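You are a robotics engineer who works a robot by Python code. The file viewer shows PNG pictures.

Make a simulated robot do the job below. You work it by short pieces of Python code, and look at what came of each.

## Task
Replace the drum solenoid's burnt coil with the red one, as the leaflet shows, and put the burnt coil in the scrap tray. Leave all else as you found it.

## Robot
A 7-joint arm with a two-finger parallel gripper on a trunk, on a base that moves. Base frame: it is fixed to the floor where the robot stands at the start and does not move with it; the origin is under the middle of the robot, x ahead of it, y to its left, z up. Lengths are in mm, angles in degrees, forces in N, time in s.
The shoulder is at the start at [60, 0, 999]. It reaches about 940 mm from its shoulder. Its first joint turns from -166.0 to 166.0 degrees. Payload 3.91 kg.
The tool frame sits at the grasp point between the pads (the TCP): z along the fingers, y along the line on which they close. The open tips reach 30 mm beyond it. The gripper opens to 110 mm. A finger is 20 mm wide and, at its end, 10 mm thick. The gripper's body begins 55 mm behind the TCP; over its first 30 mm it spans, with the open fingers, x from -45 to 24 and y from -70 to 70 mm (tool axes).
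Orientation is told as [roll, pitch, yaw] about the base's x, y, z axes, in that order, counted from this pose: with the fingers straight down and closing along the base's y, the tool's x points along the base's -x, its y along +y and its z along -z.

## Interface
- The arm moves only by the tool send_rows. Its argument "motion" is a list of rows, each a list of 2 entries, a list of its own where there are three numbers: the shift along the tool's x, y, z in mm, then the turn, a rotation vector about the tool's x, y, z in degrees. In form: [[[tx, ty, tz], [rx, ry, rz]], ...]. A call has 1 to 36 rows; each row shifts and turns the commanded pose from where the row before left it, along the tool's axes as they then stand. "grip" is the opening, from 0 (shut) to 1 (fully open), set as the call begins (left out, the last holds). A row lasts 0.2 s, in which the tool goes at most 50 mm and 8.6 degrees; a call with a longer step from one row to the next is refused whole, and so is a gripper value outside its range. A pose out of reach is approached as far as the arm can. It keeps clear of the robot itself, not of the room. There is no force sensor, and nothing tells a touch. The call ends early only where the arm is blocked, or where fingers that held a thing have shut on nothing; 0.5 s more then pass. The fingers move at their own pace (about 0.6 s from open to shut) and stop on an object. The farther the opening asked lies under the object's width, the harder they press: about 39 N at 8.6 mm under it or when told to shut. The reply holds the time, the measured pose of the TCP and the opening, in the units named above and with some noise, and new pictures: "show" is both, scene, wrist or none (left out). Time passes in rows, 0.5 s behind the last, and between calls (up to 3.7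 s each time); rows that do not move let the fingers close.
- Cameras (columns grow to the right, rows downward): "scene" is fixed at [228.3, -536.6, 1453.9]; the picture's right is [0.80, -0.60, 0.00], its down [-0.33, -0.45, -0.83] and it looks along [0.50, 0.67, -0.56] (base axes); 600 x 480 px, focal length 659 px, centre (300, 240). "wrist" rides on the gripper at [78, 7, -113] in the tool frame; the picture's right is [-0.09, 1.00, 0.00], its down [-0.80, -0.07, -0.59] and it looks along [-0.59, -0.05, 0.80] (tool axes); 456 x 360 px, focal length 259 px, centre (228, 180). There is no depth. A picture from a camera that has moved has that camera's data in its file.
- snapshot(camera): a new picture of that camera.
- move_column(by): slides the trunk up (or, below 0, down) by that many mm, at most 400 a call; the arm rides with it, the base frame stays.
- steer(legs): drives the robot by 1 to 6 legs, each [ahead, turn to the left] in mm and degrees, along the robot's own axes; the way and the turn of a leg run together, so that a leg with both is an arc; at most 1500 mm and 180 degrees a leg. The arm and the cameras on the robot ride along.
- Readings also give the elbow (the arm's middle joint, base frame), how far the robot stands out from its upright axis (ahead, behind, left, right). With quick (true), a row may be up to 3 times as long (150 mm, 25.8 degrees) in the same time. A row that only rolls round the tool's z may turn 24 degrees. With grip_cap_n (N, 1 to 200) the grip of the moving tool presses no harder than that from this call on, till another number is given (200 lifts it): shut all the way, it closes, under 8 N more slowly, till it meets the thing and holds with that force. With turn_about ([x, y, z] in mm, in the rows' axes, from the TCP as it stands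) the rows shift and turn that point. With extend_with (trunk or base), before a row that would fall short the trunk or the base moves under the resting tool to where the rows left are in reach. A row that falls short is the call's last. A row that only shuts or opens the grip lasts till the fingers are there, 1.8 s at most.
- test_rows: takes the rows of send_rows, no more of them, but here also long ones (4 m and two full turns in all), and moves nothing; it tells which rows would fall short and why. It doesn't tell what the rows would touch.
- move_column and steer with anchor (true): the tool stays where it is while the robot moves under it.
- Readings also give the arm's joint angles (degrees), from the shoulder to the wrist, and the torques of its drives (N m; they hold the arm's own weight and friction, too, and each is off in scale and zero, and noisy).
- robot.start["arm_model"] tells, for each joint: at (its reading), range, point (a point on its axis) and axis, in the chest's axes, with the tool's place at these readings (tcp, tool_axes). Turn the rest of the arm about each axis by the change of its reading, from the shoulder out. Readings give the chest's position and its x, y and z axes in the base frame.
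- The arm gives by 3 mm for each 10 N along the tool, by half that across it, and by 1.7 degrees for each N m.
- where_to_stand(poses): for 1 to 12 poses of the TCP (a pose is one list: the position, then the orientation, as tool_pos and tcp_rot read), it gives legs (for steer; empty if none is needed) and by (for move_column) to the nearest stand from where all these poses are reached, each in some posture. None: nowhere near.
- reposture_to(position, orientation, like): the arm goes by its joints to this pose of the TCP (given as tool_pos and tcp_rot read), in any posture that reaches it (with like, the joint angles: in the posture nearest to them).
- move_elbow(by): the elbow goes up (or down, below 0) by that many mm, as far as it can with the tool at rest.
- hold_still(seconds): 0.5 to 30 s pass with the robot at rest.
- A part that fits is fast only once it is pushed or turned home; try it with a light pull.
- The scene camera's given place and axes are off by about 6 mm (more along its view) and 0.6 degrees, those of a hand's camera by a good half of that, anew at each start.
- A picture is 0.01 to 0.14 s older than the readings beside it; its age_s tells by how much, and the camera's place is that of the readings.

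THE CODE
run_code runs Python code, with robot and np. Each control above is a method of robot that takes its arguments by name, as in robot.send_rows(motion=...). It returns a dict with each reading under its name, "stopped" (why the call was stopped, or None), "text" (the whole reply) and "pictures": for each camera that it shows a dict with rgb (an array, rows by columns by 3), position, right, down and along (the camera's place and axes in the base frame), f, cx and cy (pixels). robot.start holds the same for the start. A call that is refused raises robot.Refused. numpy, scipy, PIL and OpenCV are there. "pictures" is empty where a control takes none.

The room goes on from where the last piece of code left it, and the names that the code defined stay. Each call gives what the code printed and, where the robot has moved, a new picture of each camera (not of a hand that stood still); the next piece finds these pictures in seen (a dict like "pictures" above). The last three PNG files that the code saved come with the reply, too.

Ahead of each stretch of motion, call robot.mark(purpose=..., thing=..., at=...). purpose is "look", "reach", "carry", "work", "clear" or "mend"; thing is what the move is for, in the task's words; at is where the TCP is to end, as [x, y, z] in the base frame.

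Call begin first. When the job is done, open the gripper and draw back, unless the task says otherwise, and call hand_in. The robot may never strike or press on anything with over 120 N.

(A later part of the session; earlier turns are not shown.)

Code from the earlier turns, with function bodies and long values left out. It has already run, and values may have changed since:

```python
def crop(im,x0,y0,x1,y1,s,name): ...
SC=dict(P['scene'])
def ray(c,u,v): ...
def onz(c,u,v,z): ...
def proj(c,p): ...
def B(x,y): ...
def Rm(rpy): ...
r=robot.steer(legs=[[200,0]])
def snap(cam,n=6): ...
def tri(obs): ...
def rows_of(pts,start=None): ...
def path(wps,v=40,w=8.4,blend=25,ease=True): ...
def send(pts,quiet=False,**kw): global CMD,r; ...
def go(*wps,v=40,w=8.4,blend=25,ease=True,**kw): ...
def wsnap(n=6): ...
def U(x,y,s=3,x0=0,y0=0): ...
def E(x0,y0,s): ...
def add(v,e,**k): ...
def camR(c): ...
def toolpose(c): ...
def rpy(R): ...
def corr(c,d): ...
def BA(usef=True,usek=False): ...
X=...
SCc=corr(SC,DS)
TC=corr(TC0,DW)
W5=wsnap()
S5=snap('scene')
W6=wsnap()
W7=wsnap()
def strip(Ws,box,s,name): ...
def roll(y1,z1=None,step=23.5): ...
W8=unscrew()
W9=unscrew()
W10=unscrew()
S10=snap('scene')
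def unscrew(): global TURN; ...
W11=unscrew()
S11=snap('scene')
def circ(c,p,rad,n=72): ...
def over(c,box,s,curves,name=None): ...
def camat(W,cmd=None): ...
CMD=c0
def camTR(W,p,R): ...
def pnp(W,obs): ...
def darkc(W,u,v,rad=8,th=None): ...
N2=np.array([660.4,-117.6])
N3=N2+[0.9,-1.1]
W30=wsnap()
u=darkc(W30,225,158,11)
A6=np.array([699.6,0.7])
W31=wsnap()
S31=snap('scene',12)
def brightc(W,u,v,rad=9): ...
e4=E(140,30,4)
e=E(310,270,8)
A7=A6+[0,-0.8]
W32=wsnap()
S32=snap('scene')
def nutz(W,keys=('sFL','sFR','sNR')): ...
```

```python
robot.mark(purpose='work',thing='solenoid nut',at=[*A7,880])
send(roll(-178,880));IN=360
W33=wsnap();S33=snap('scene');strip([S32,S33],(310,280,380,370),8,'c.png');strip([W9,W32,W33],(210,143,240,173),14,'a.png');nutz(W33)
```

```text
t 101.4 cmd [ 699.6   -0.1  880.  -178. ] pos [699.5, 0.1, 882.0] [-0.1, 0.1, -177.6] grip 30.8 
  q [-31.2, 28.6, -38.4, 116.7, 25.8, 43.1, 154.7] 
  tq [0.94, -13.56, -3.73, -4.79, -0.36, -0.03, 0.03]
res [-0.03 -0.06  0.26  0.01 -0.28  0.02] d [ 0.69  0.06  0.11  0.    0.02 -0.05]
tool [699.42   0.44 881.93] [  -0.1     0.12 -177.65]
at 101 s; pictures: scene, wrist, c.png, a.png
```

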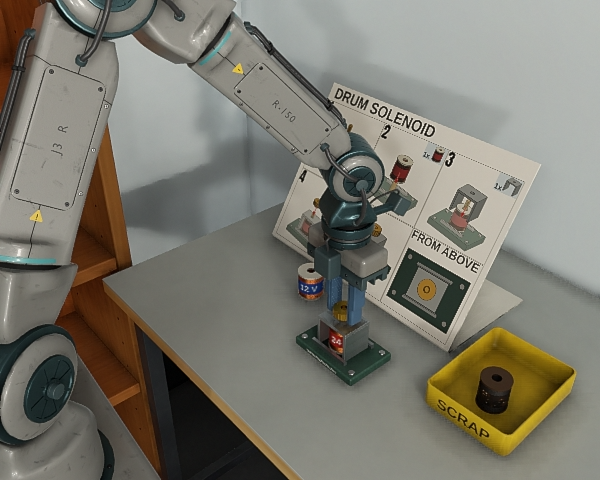

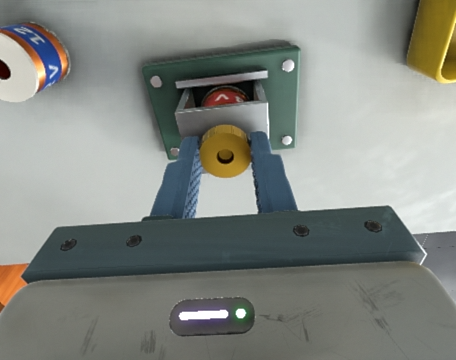

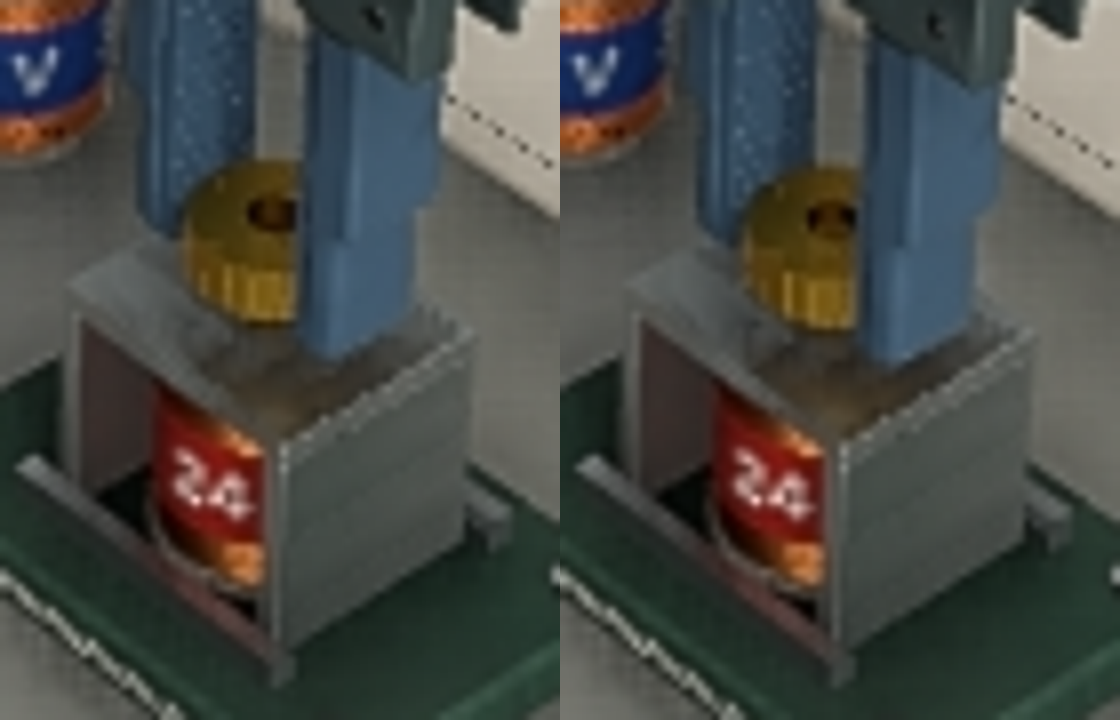

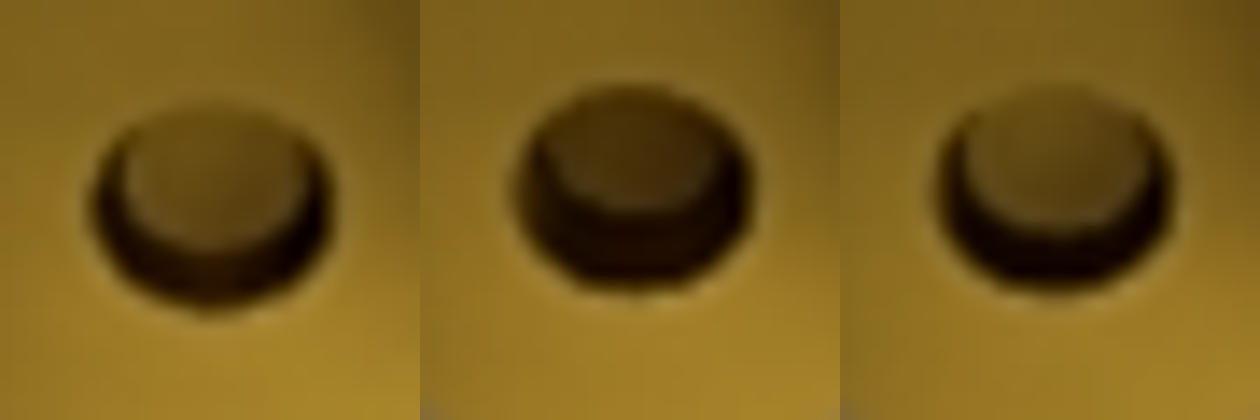

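```python
def regrip(z,y=182):
    robot.mark(purpose='reach',thing='solenoid nut',at=[*A7,z])
    send([CMD]+roll(y,z),grip=0.39)
    assert not r['stopped']
    send([CMD],grip=0.0,quiet=True)
Ws=[]
for z in (880.7,879.2):
    regrip(z)
    robot.mark(purpose='work',thing='solenoid nut',at=[*A7,z-1.5])
    send(roll(-178,z-1.5));IN+=360
    Ws.append(wsnap());nutz(Ws[-1])
    assert not r['stopped']
W34,W35=Ws
S35=snap('scene');strip([S33,S35],(310,280,380,370),8,'c.png');strip([W8,W34,W7,W35],(210,143,240,173),11,'a.png')
```

```text
t 105.6 cmd [699.6  -0.1 880.7 182. ] pos [698.2, -0.5, 880.3] [0.3, -0.1, -177.6] grip 43.1 
  q [37.4, 31.6, 46.7, 116.7, -32.8, 45.4, -153.3] 
  tq [0.17, -15.03, 3.29, -5.71, 0.07, -0.18, 0.09]
t 110.0 cmd [ 699.6   -0.1  879.2 -178. ] pos [698.3, -0.1, 878.9] [0.1, -0.1, -178.1] grip 31.0 
  q [-31.5, 29.0, -38.7, 116.6, 26.2, 43.1, 154.7] 
  tq [-0.36, -15.2, -2.8, -6.55, 0.18, -0.09, 0.1]
res [ 0.    0.37  0.06 -0.21 -0.12 -0.23] d [ 0.42  0.57 -0.7  -0.04  0.02  0.09]
tool [699.1    0.49 878.98] [   0.06   -0.08 -178.01]
t 114.2 cmd [699.6  -0.1 879.2 182. ] pos [698.9, -1.6, 879.3] [0.2, -0.1, -178.0] grip 43.0 
  q [37.5, 31.7, 46.7, 116.7, -32.8, 45.4, -153.2] 
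  tq [0.12, -15.07, 3.31, -5.8, 0.04, -0.14, 0.05]
t 118.6 cmd [ 699.6   -0.1  877.7 -178. ] pos [699.0, 0.3, 878.0] [0.1, -0.1, -178.1] grip 30.8 
  q [-31.6, 29.3, -38.8, 116.8, 26.6, 42.9, 154.3] 
  tq [0.11, -15.4, -2.9, -6.45, 0.1, -0.16, 0.06]
res [-0.06  0.62 -0.08 -0.32  0.12 -0.33] d [-0.21  0.69 -0.26 -0.06  0.01  0.18]
tool [698.85   0.6  877.14] [   0.04   -0.09 -177.92]
at 119 s; pictures: scene, wrist, c.png, a.png
```

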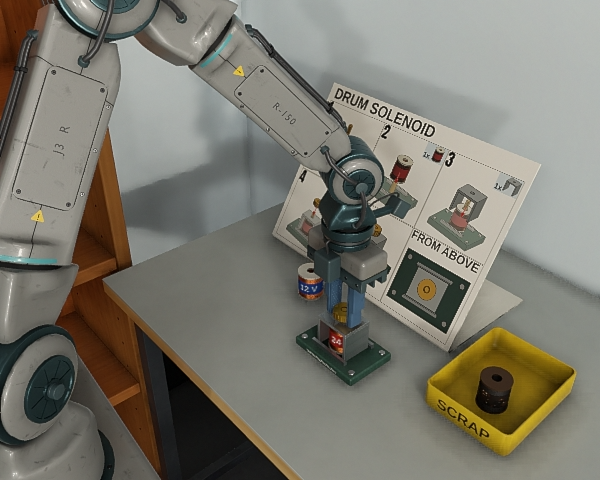

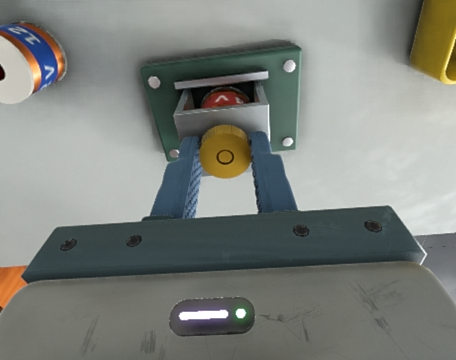

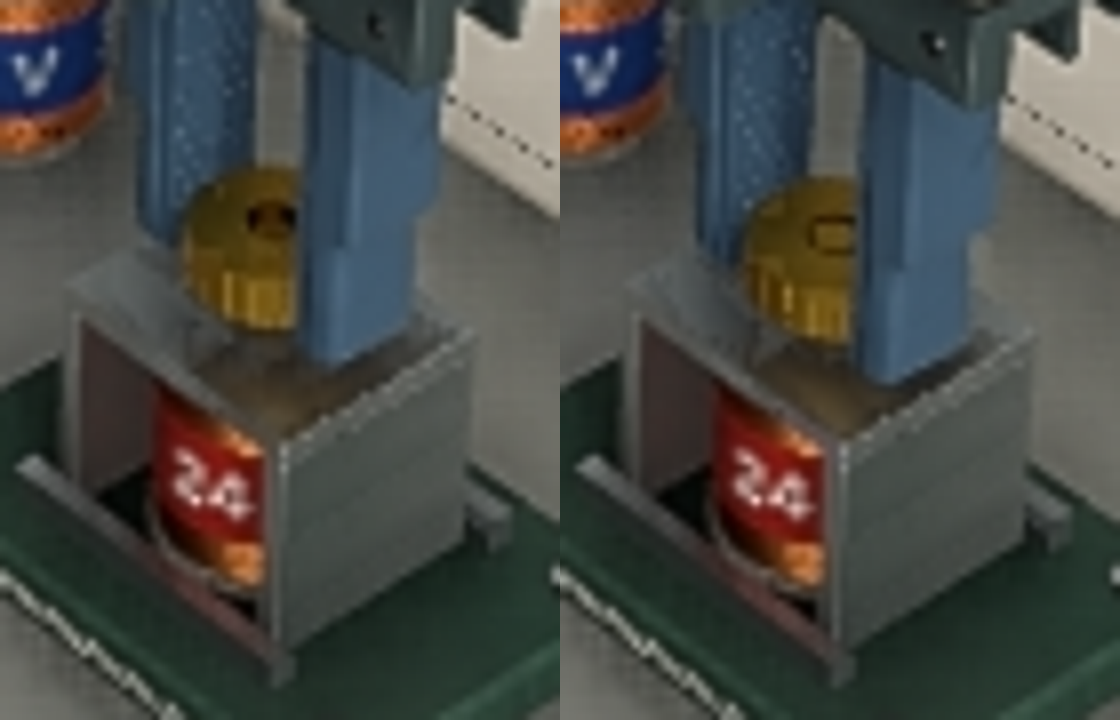

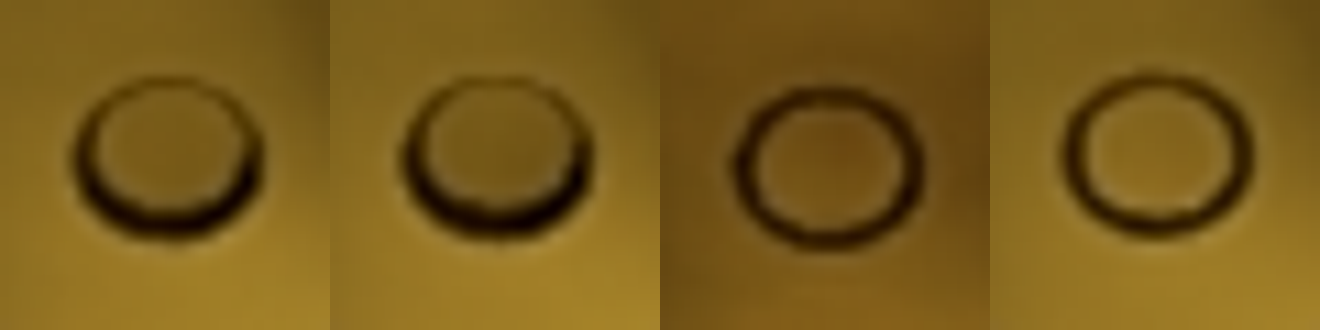

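```python
t=robot.test_rows(motion=rows_of([[*A7,878,0],[*A7,878,170],[*A7,878,191]]))['text'];print(t)
y0=191 if 'every row' in t else 182
regrip(877.8,y0)
robot.mark(purpose='work',thing='solenoid nut',at=[*A7,876.4])
send(roll(y0-330,876.4));IN+=330
while abs(r['joint torques'][6])<0.35 and CMD[3]>-180 and not r['stopped']:
    send([[*A7,876.4,CMD[3]-8],[*A7,876.4,CMD[3]-16]]);IN+=16
W36=wsnap();nutz(W36);print(IN)
S36=snap('scene');strip([S5,S36],(310,280,380,370),8,'c.png');strip([W5,W6,W36],(210,143,240,173),14,'a.png')
```

```text
every row is in reach
t 122.8 cmd [699.6  -0.1 877.8 191. ] pos [698.7, 0.2, 878.0] [0.2, 0.0, -168.6] grip 42.8 
  q [39.0, 32.9, 48.9, 116.9, -35.2, 45.8, -160.3] 
  tq [0.28, -15.06, 3.67, -5.48, 0.08, -0.13, 0.08]
t 127.0 cmd [ 699.6   -0.1  876.4 -139. ] pos [698.6, -0.3, 876.6] [0.1, 0.1, -139.3] grip 29.8 
  q [-25.4, 27.3, -31.0, 116.9, 21.3, 40.9, 120.2] 
  tq [0.96, -15.52, -3.06, -5.5, -0.23, -0.16, 0.02]
t 127.7 cmd [ 699.6   -0.1  876.4 -155. ] pos [698.5, -0.2, 876.5] [0.2, 0.1, -155.2] grip 29.8 
  q [-28.5, 28.3, -34.9, 117.0, 24.1, 41.5, 133.6] 
  tq [1.19, -15.14, -3.69, -5.42, -0.31, -0.05, 0.09]
t 128.6 cmd [ 699.6   -0.1  876.4 -171. ] pos [698.5, -0.1, 876.5] [0.0, 0.0, -171.1] grip 29.8 
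  q [-31.6, 29.4, -38.9, 116.9, 27.1, 42.6, 147.0] 
  tq [1.89, -15.02, -3.81, -5.37, -0.2, 0.08, 0.13]
t 129.4 cmd [ 699.6   -0.1  876.4 -187. ] pos [698.5, -0.0, 876.4] [0.1, 0.1, 173.6] grip 29.8 
  q [-33.4, 30.1, -41.2, 116.9, 28.8, 43.1, 160.8] 
  tq [2.16, -16.59, -4.04, -5.25, 0.05, -0.26, 0.3]
res [-0.01  0.38  0.2  -0.28 -0.27 -0.14] d [ 0.87  0.45 -0.08 -0.04  0.02  0.07]
tool [699.52   0.56 876.43] [  0.06   0.12 173.67]
1458
at 129 s; pictures: scene, wrist, c.png, a.png
```

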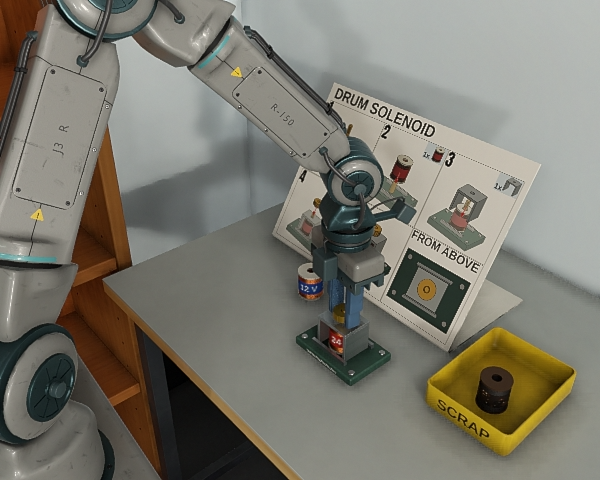

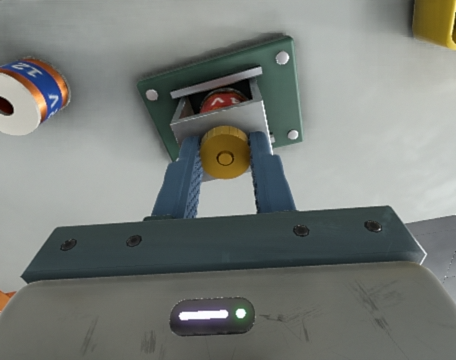

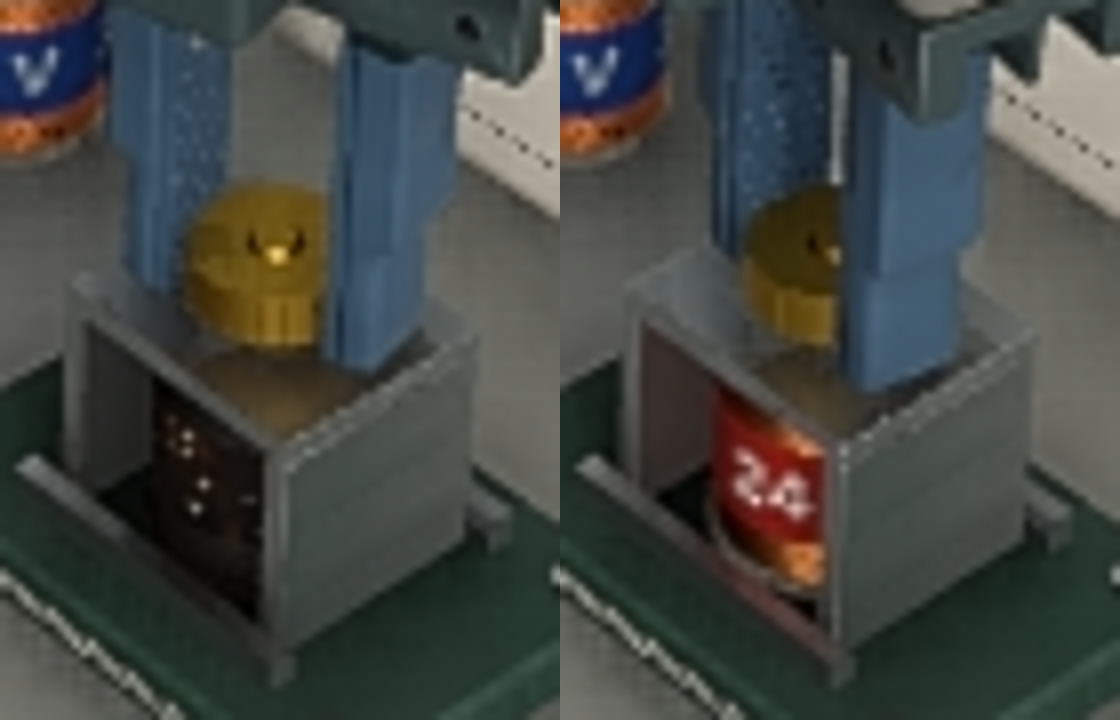

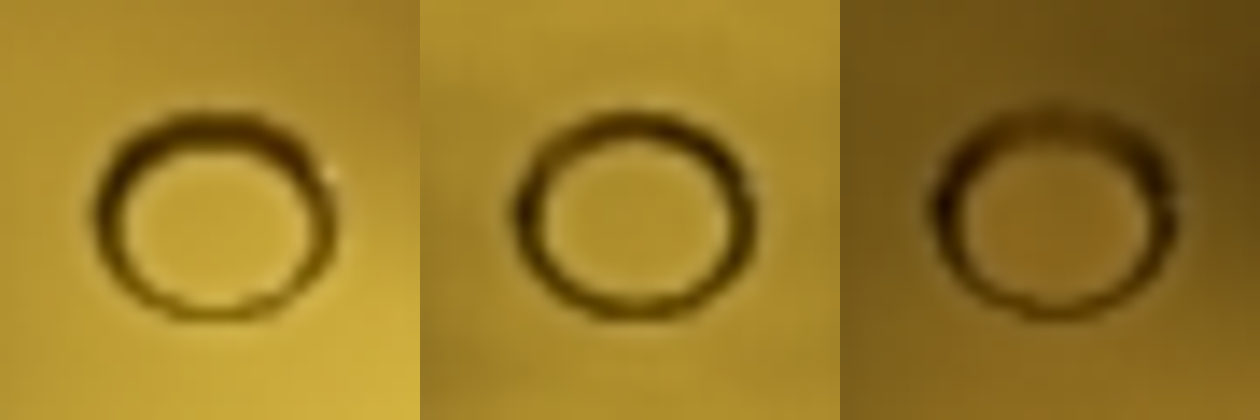

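```python
t=robot.test_rows(motion=rows_of([[*A7,876.4,-194]]))['text'];print(t)
if 'every row' in t:
    send([[*A7,876.4,-190.5],[*A7,876.4,-194]]);IN+=7
    W37=wsnap();nutz(W37);strip([W36,W37],(185,110,265,190),8,'a.png')
```

```text
every row is in reach
t 130.1 cmd [ 699.6   -0.1  876.4 -194. ] pos [698.5, -0.0, 876.4] [-0.1, 0.2, 167.2] grip 29.8 
  q [-36.9, 31.9, -46.0, 116.9, 32.8, 44.5, 163.9] 
  tq [2.05, -14.91, -4.25, -5.22, 0.23, 0.09, 0.56]
res [ 0.03  0.07  0.06 -0.11 -0.16 -0.  ] d [ 0.94  0.64 -0.44 -0.02  0.01  0.01]
tool [699.23   0.46 876.1 ] [ -0.12   0.21 167.21]
at 130 s; pictures: scene, wrist, a.png
```

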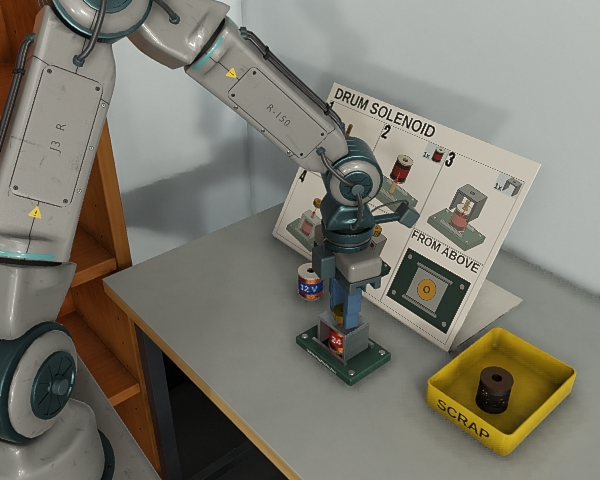

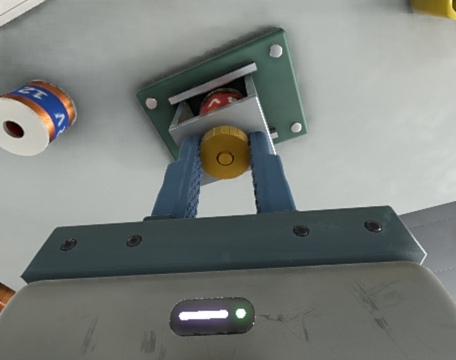

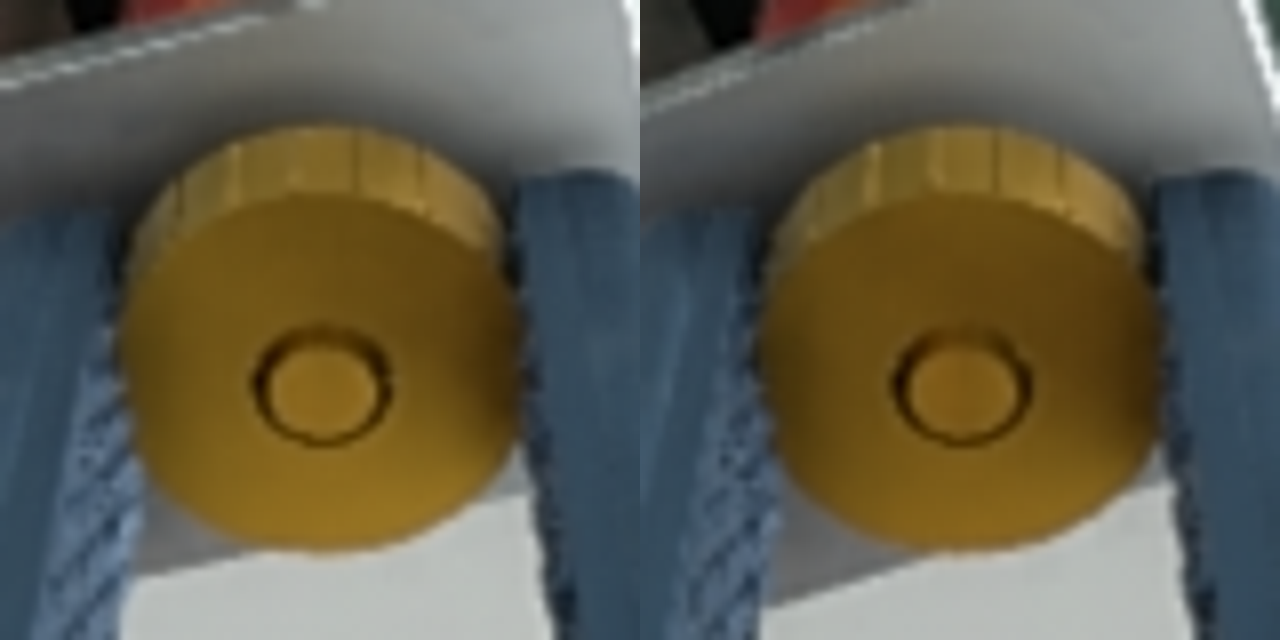

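```python
t=robot.test_rows(motion=rows_of([[*A7,876.4,-198],[*A7,876.4,-202]]))['text'];print(t, r['elbow'])
if 'every row' in t:
    send([[*A7,876.4,-198],[*A7,876.4,-202]]);IN+=8
    W38=wsnap();nutz(W38);strip([W37,W38],(185,110,265,190),8,'a.png');print(r['elbow'])
```

```text
every row is in reach [456.3, 112.3, 1306.8]
t 130.9 cmd [ 699.6   -0.1  876.4 -202. ] pos [698.1, 0.2, 876.4] [-0.2, 0.1, 159.0] grip 30.5 
  q [-40.5, 34.2, -51.2, 117.0, 37.5, 46.5, 167.9] 
  tq [2.14, -14.68, -5.91, -5.51, -0.07, -0.58, 0.56]
res [ 0.04  0.28 -0.09 -0.11  0.06 -0.18] d [ 0.65 -0.12  0.05 -0.03  0.01  0.09]
tool [698.88   0.83 876.16] [ -0.23   0.11 159.09]
[455.4, 128.9, 1302.3]
at 131 s; pictures: scene, wrist, a.png
```

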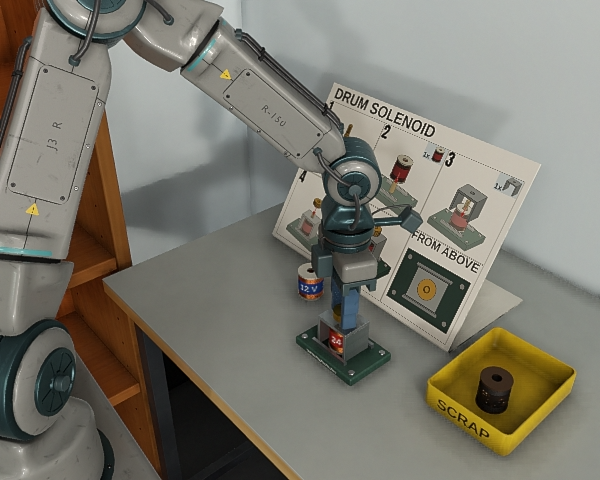

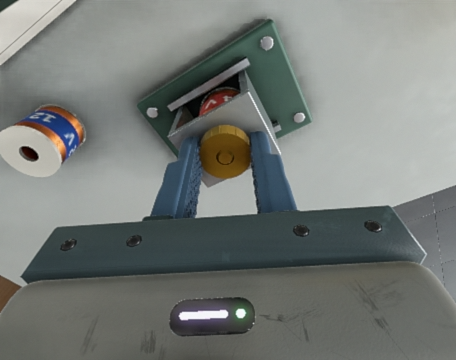

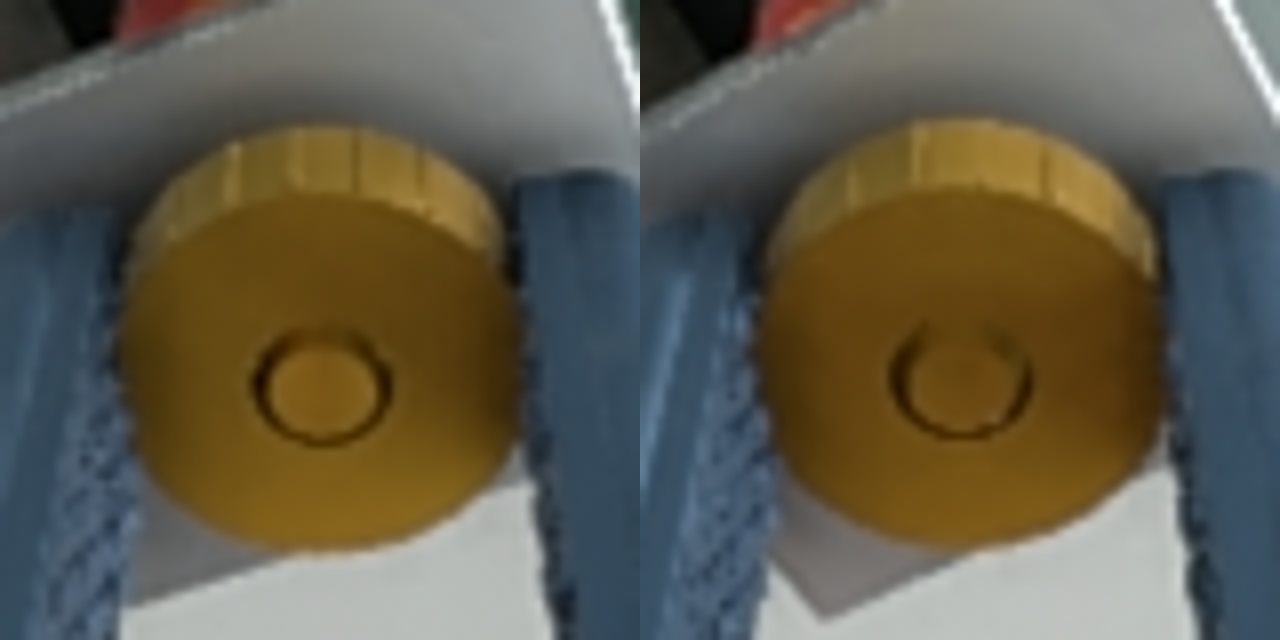

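```python
robot.mark(purpose='work',thing='solenoid nut',at=[*A7,879.4])
send([[*A7,879.4,-201]])
W39=wsnap();nutz(W39);strip([W5,W38,W39],(185,110,265,190),6,'a.png')
```

```text
t 131.3 cmd [ 699.6   -0.1  879.4 -201. ] pos [698.1, 0.1, 876.4] [-0.1, -0.1, 158.9] grip 30.5 
  q [-41.7, 35.0, -53.1, 117.0, 39.0, 47.4, 166.6] 
  tq [2.07, -17.9, -6.18, -7.33, -0.23, -0.4, 0.14]
res [-0.02  0.22 -0.02 -0.02 -0.04 -0.24] d [ 0.94  0.85 -0.33 -0.04  0.01  0.06]
tool [699.16   0.92 876.21] [ -0.14  -0.09 158.96]
at 131 s; pictures: scene, wrist, a.png
```

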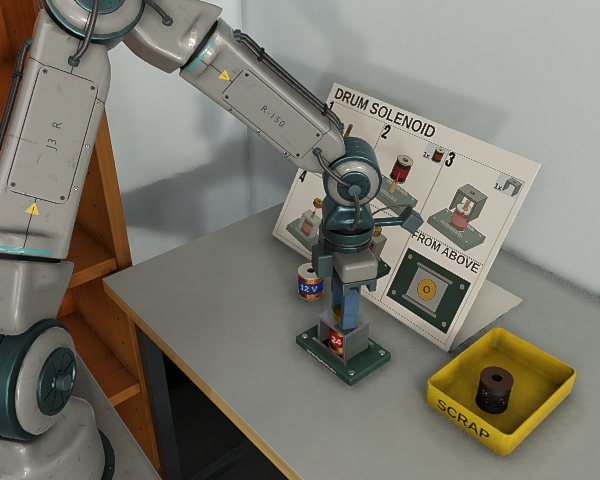

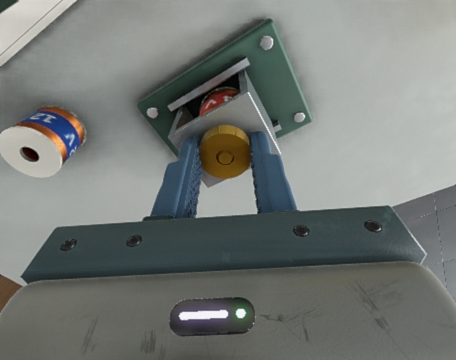

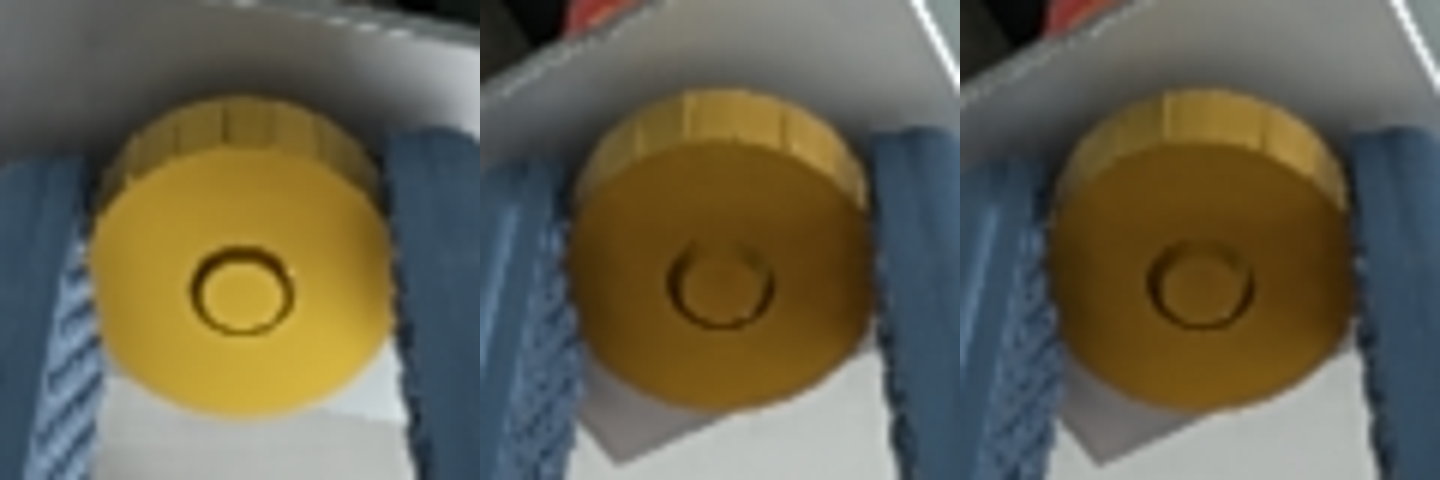

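```python
robot.mark(purpose='clear',thing='drum solenoid',at=[630,20,1010])
send([CMD]+path([[*A7,950,-186],[630,20,1010,-150]],v=38,blend=30),grip=1.0)
S40=snap('scene',12);strip([SC,S40],(285,255,405,395),6,'a.png');strip([SC,S40],(230,60,600,480),2,'b.png')
```

```text
t 134.0 cmd [ 630.   20. 1010. -150.] pos [629.9, 20.0, 1009.7] [0.2, 0.0, -149.9] grip 109.9 
  q [-63.5, 6.5, -63.9, 120.5, 6.8, 56.6, 146.0] 
  tq [0.53, -5.31, -0.62, -7.83, 0.12, -0.02, 0.01]
at 134 s; pictures: scene, wrist, a.png, b.png
```

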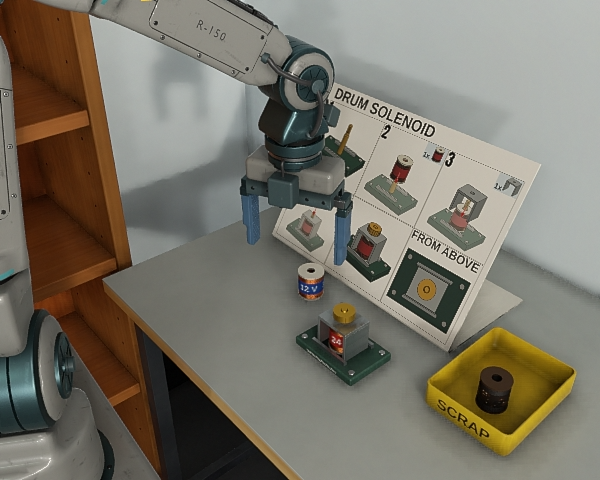

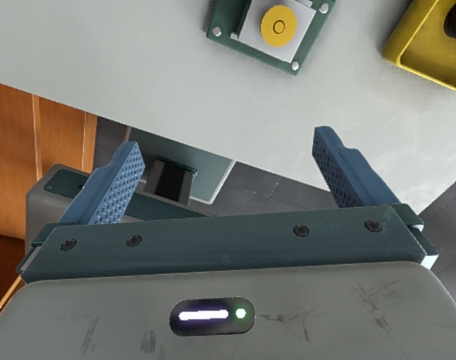

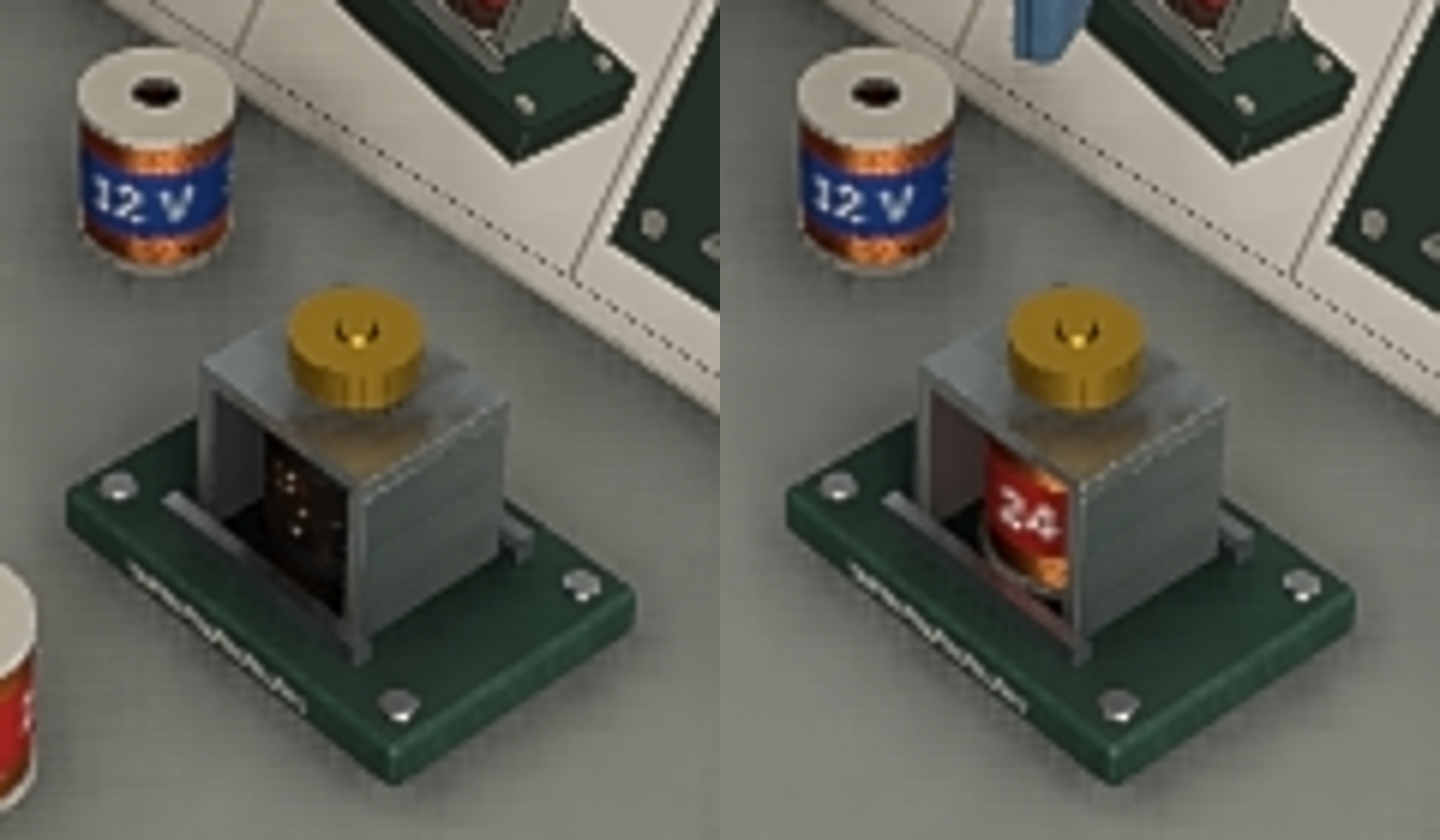

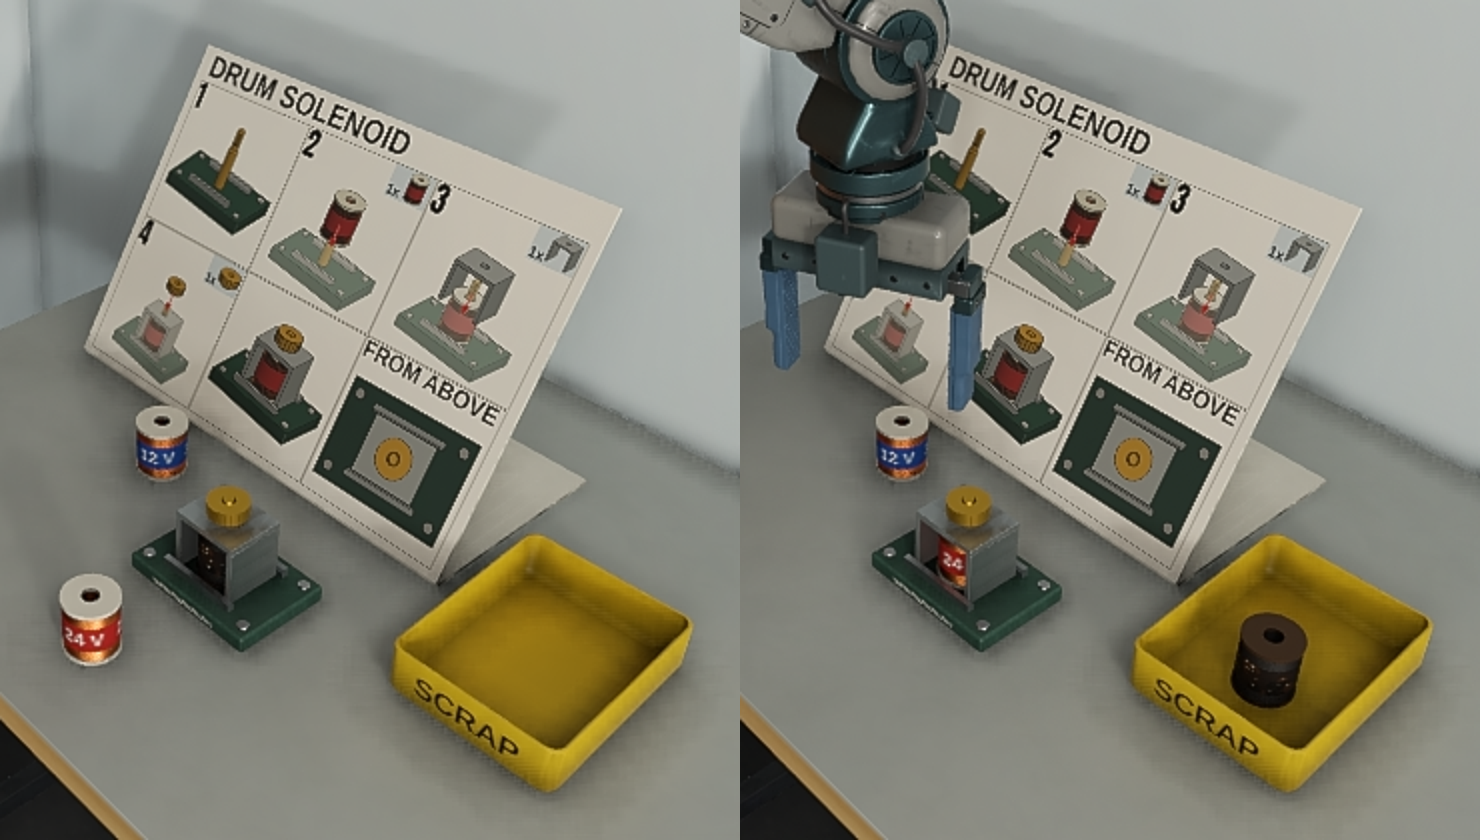

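Request:
hand_in()

```text
Handed in.
```

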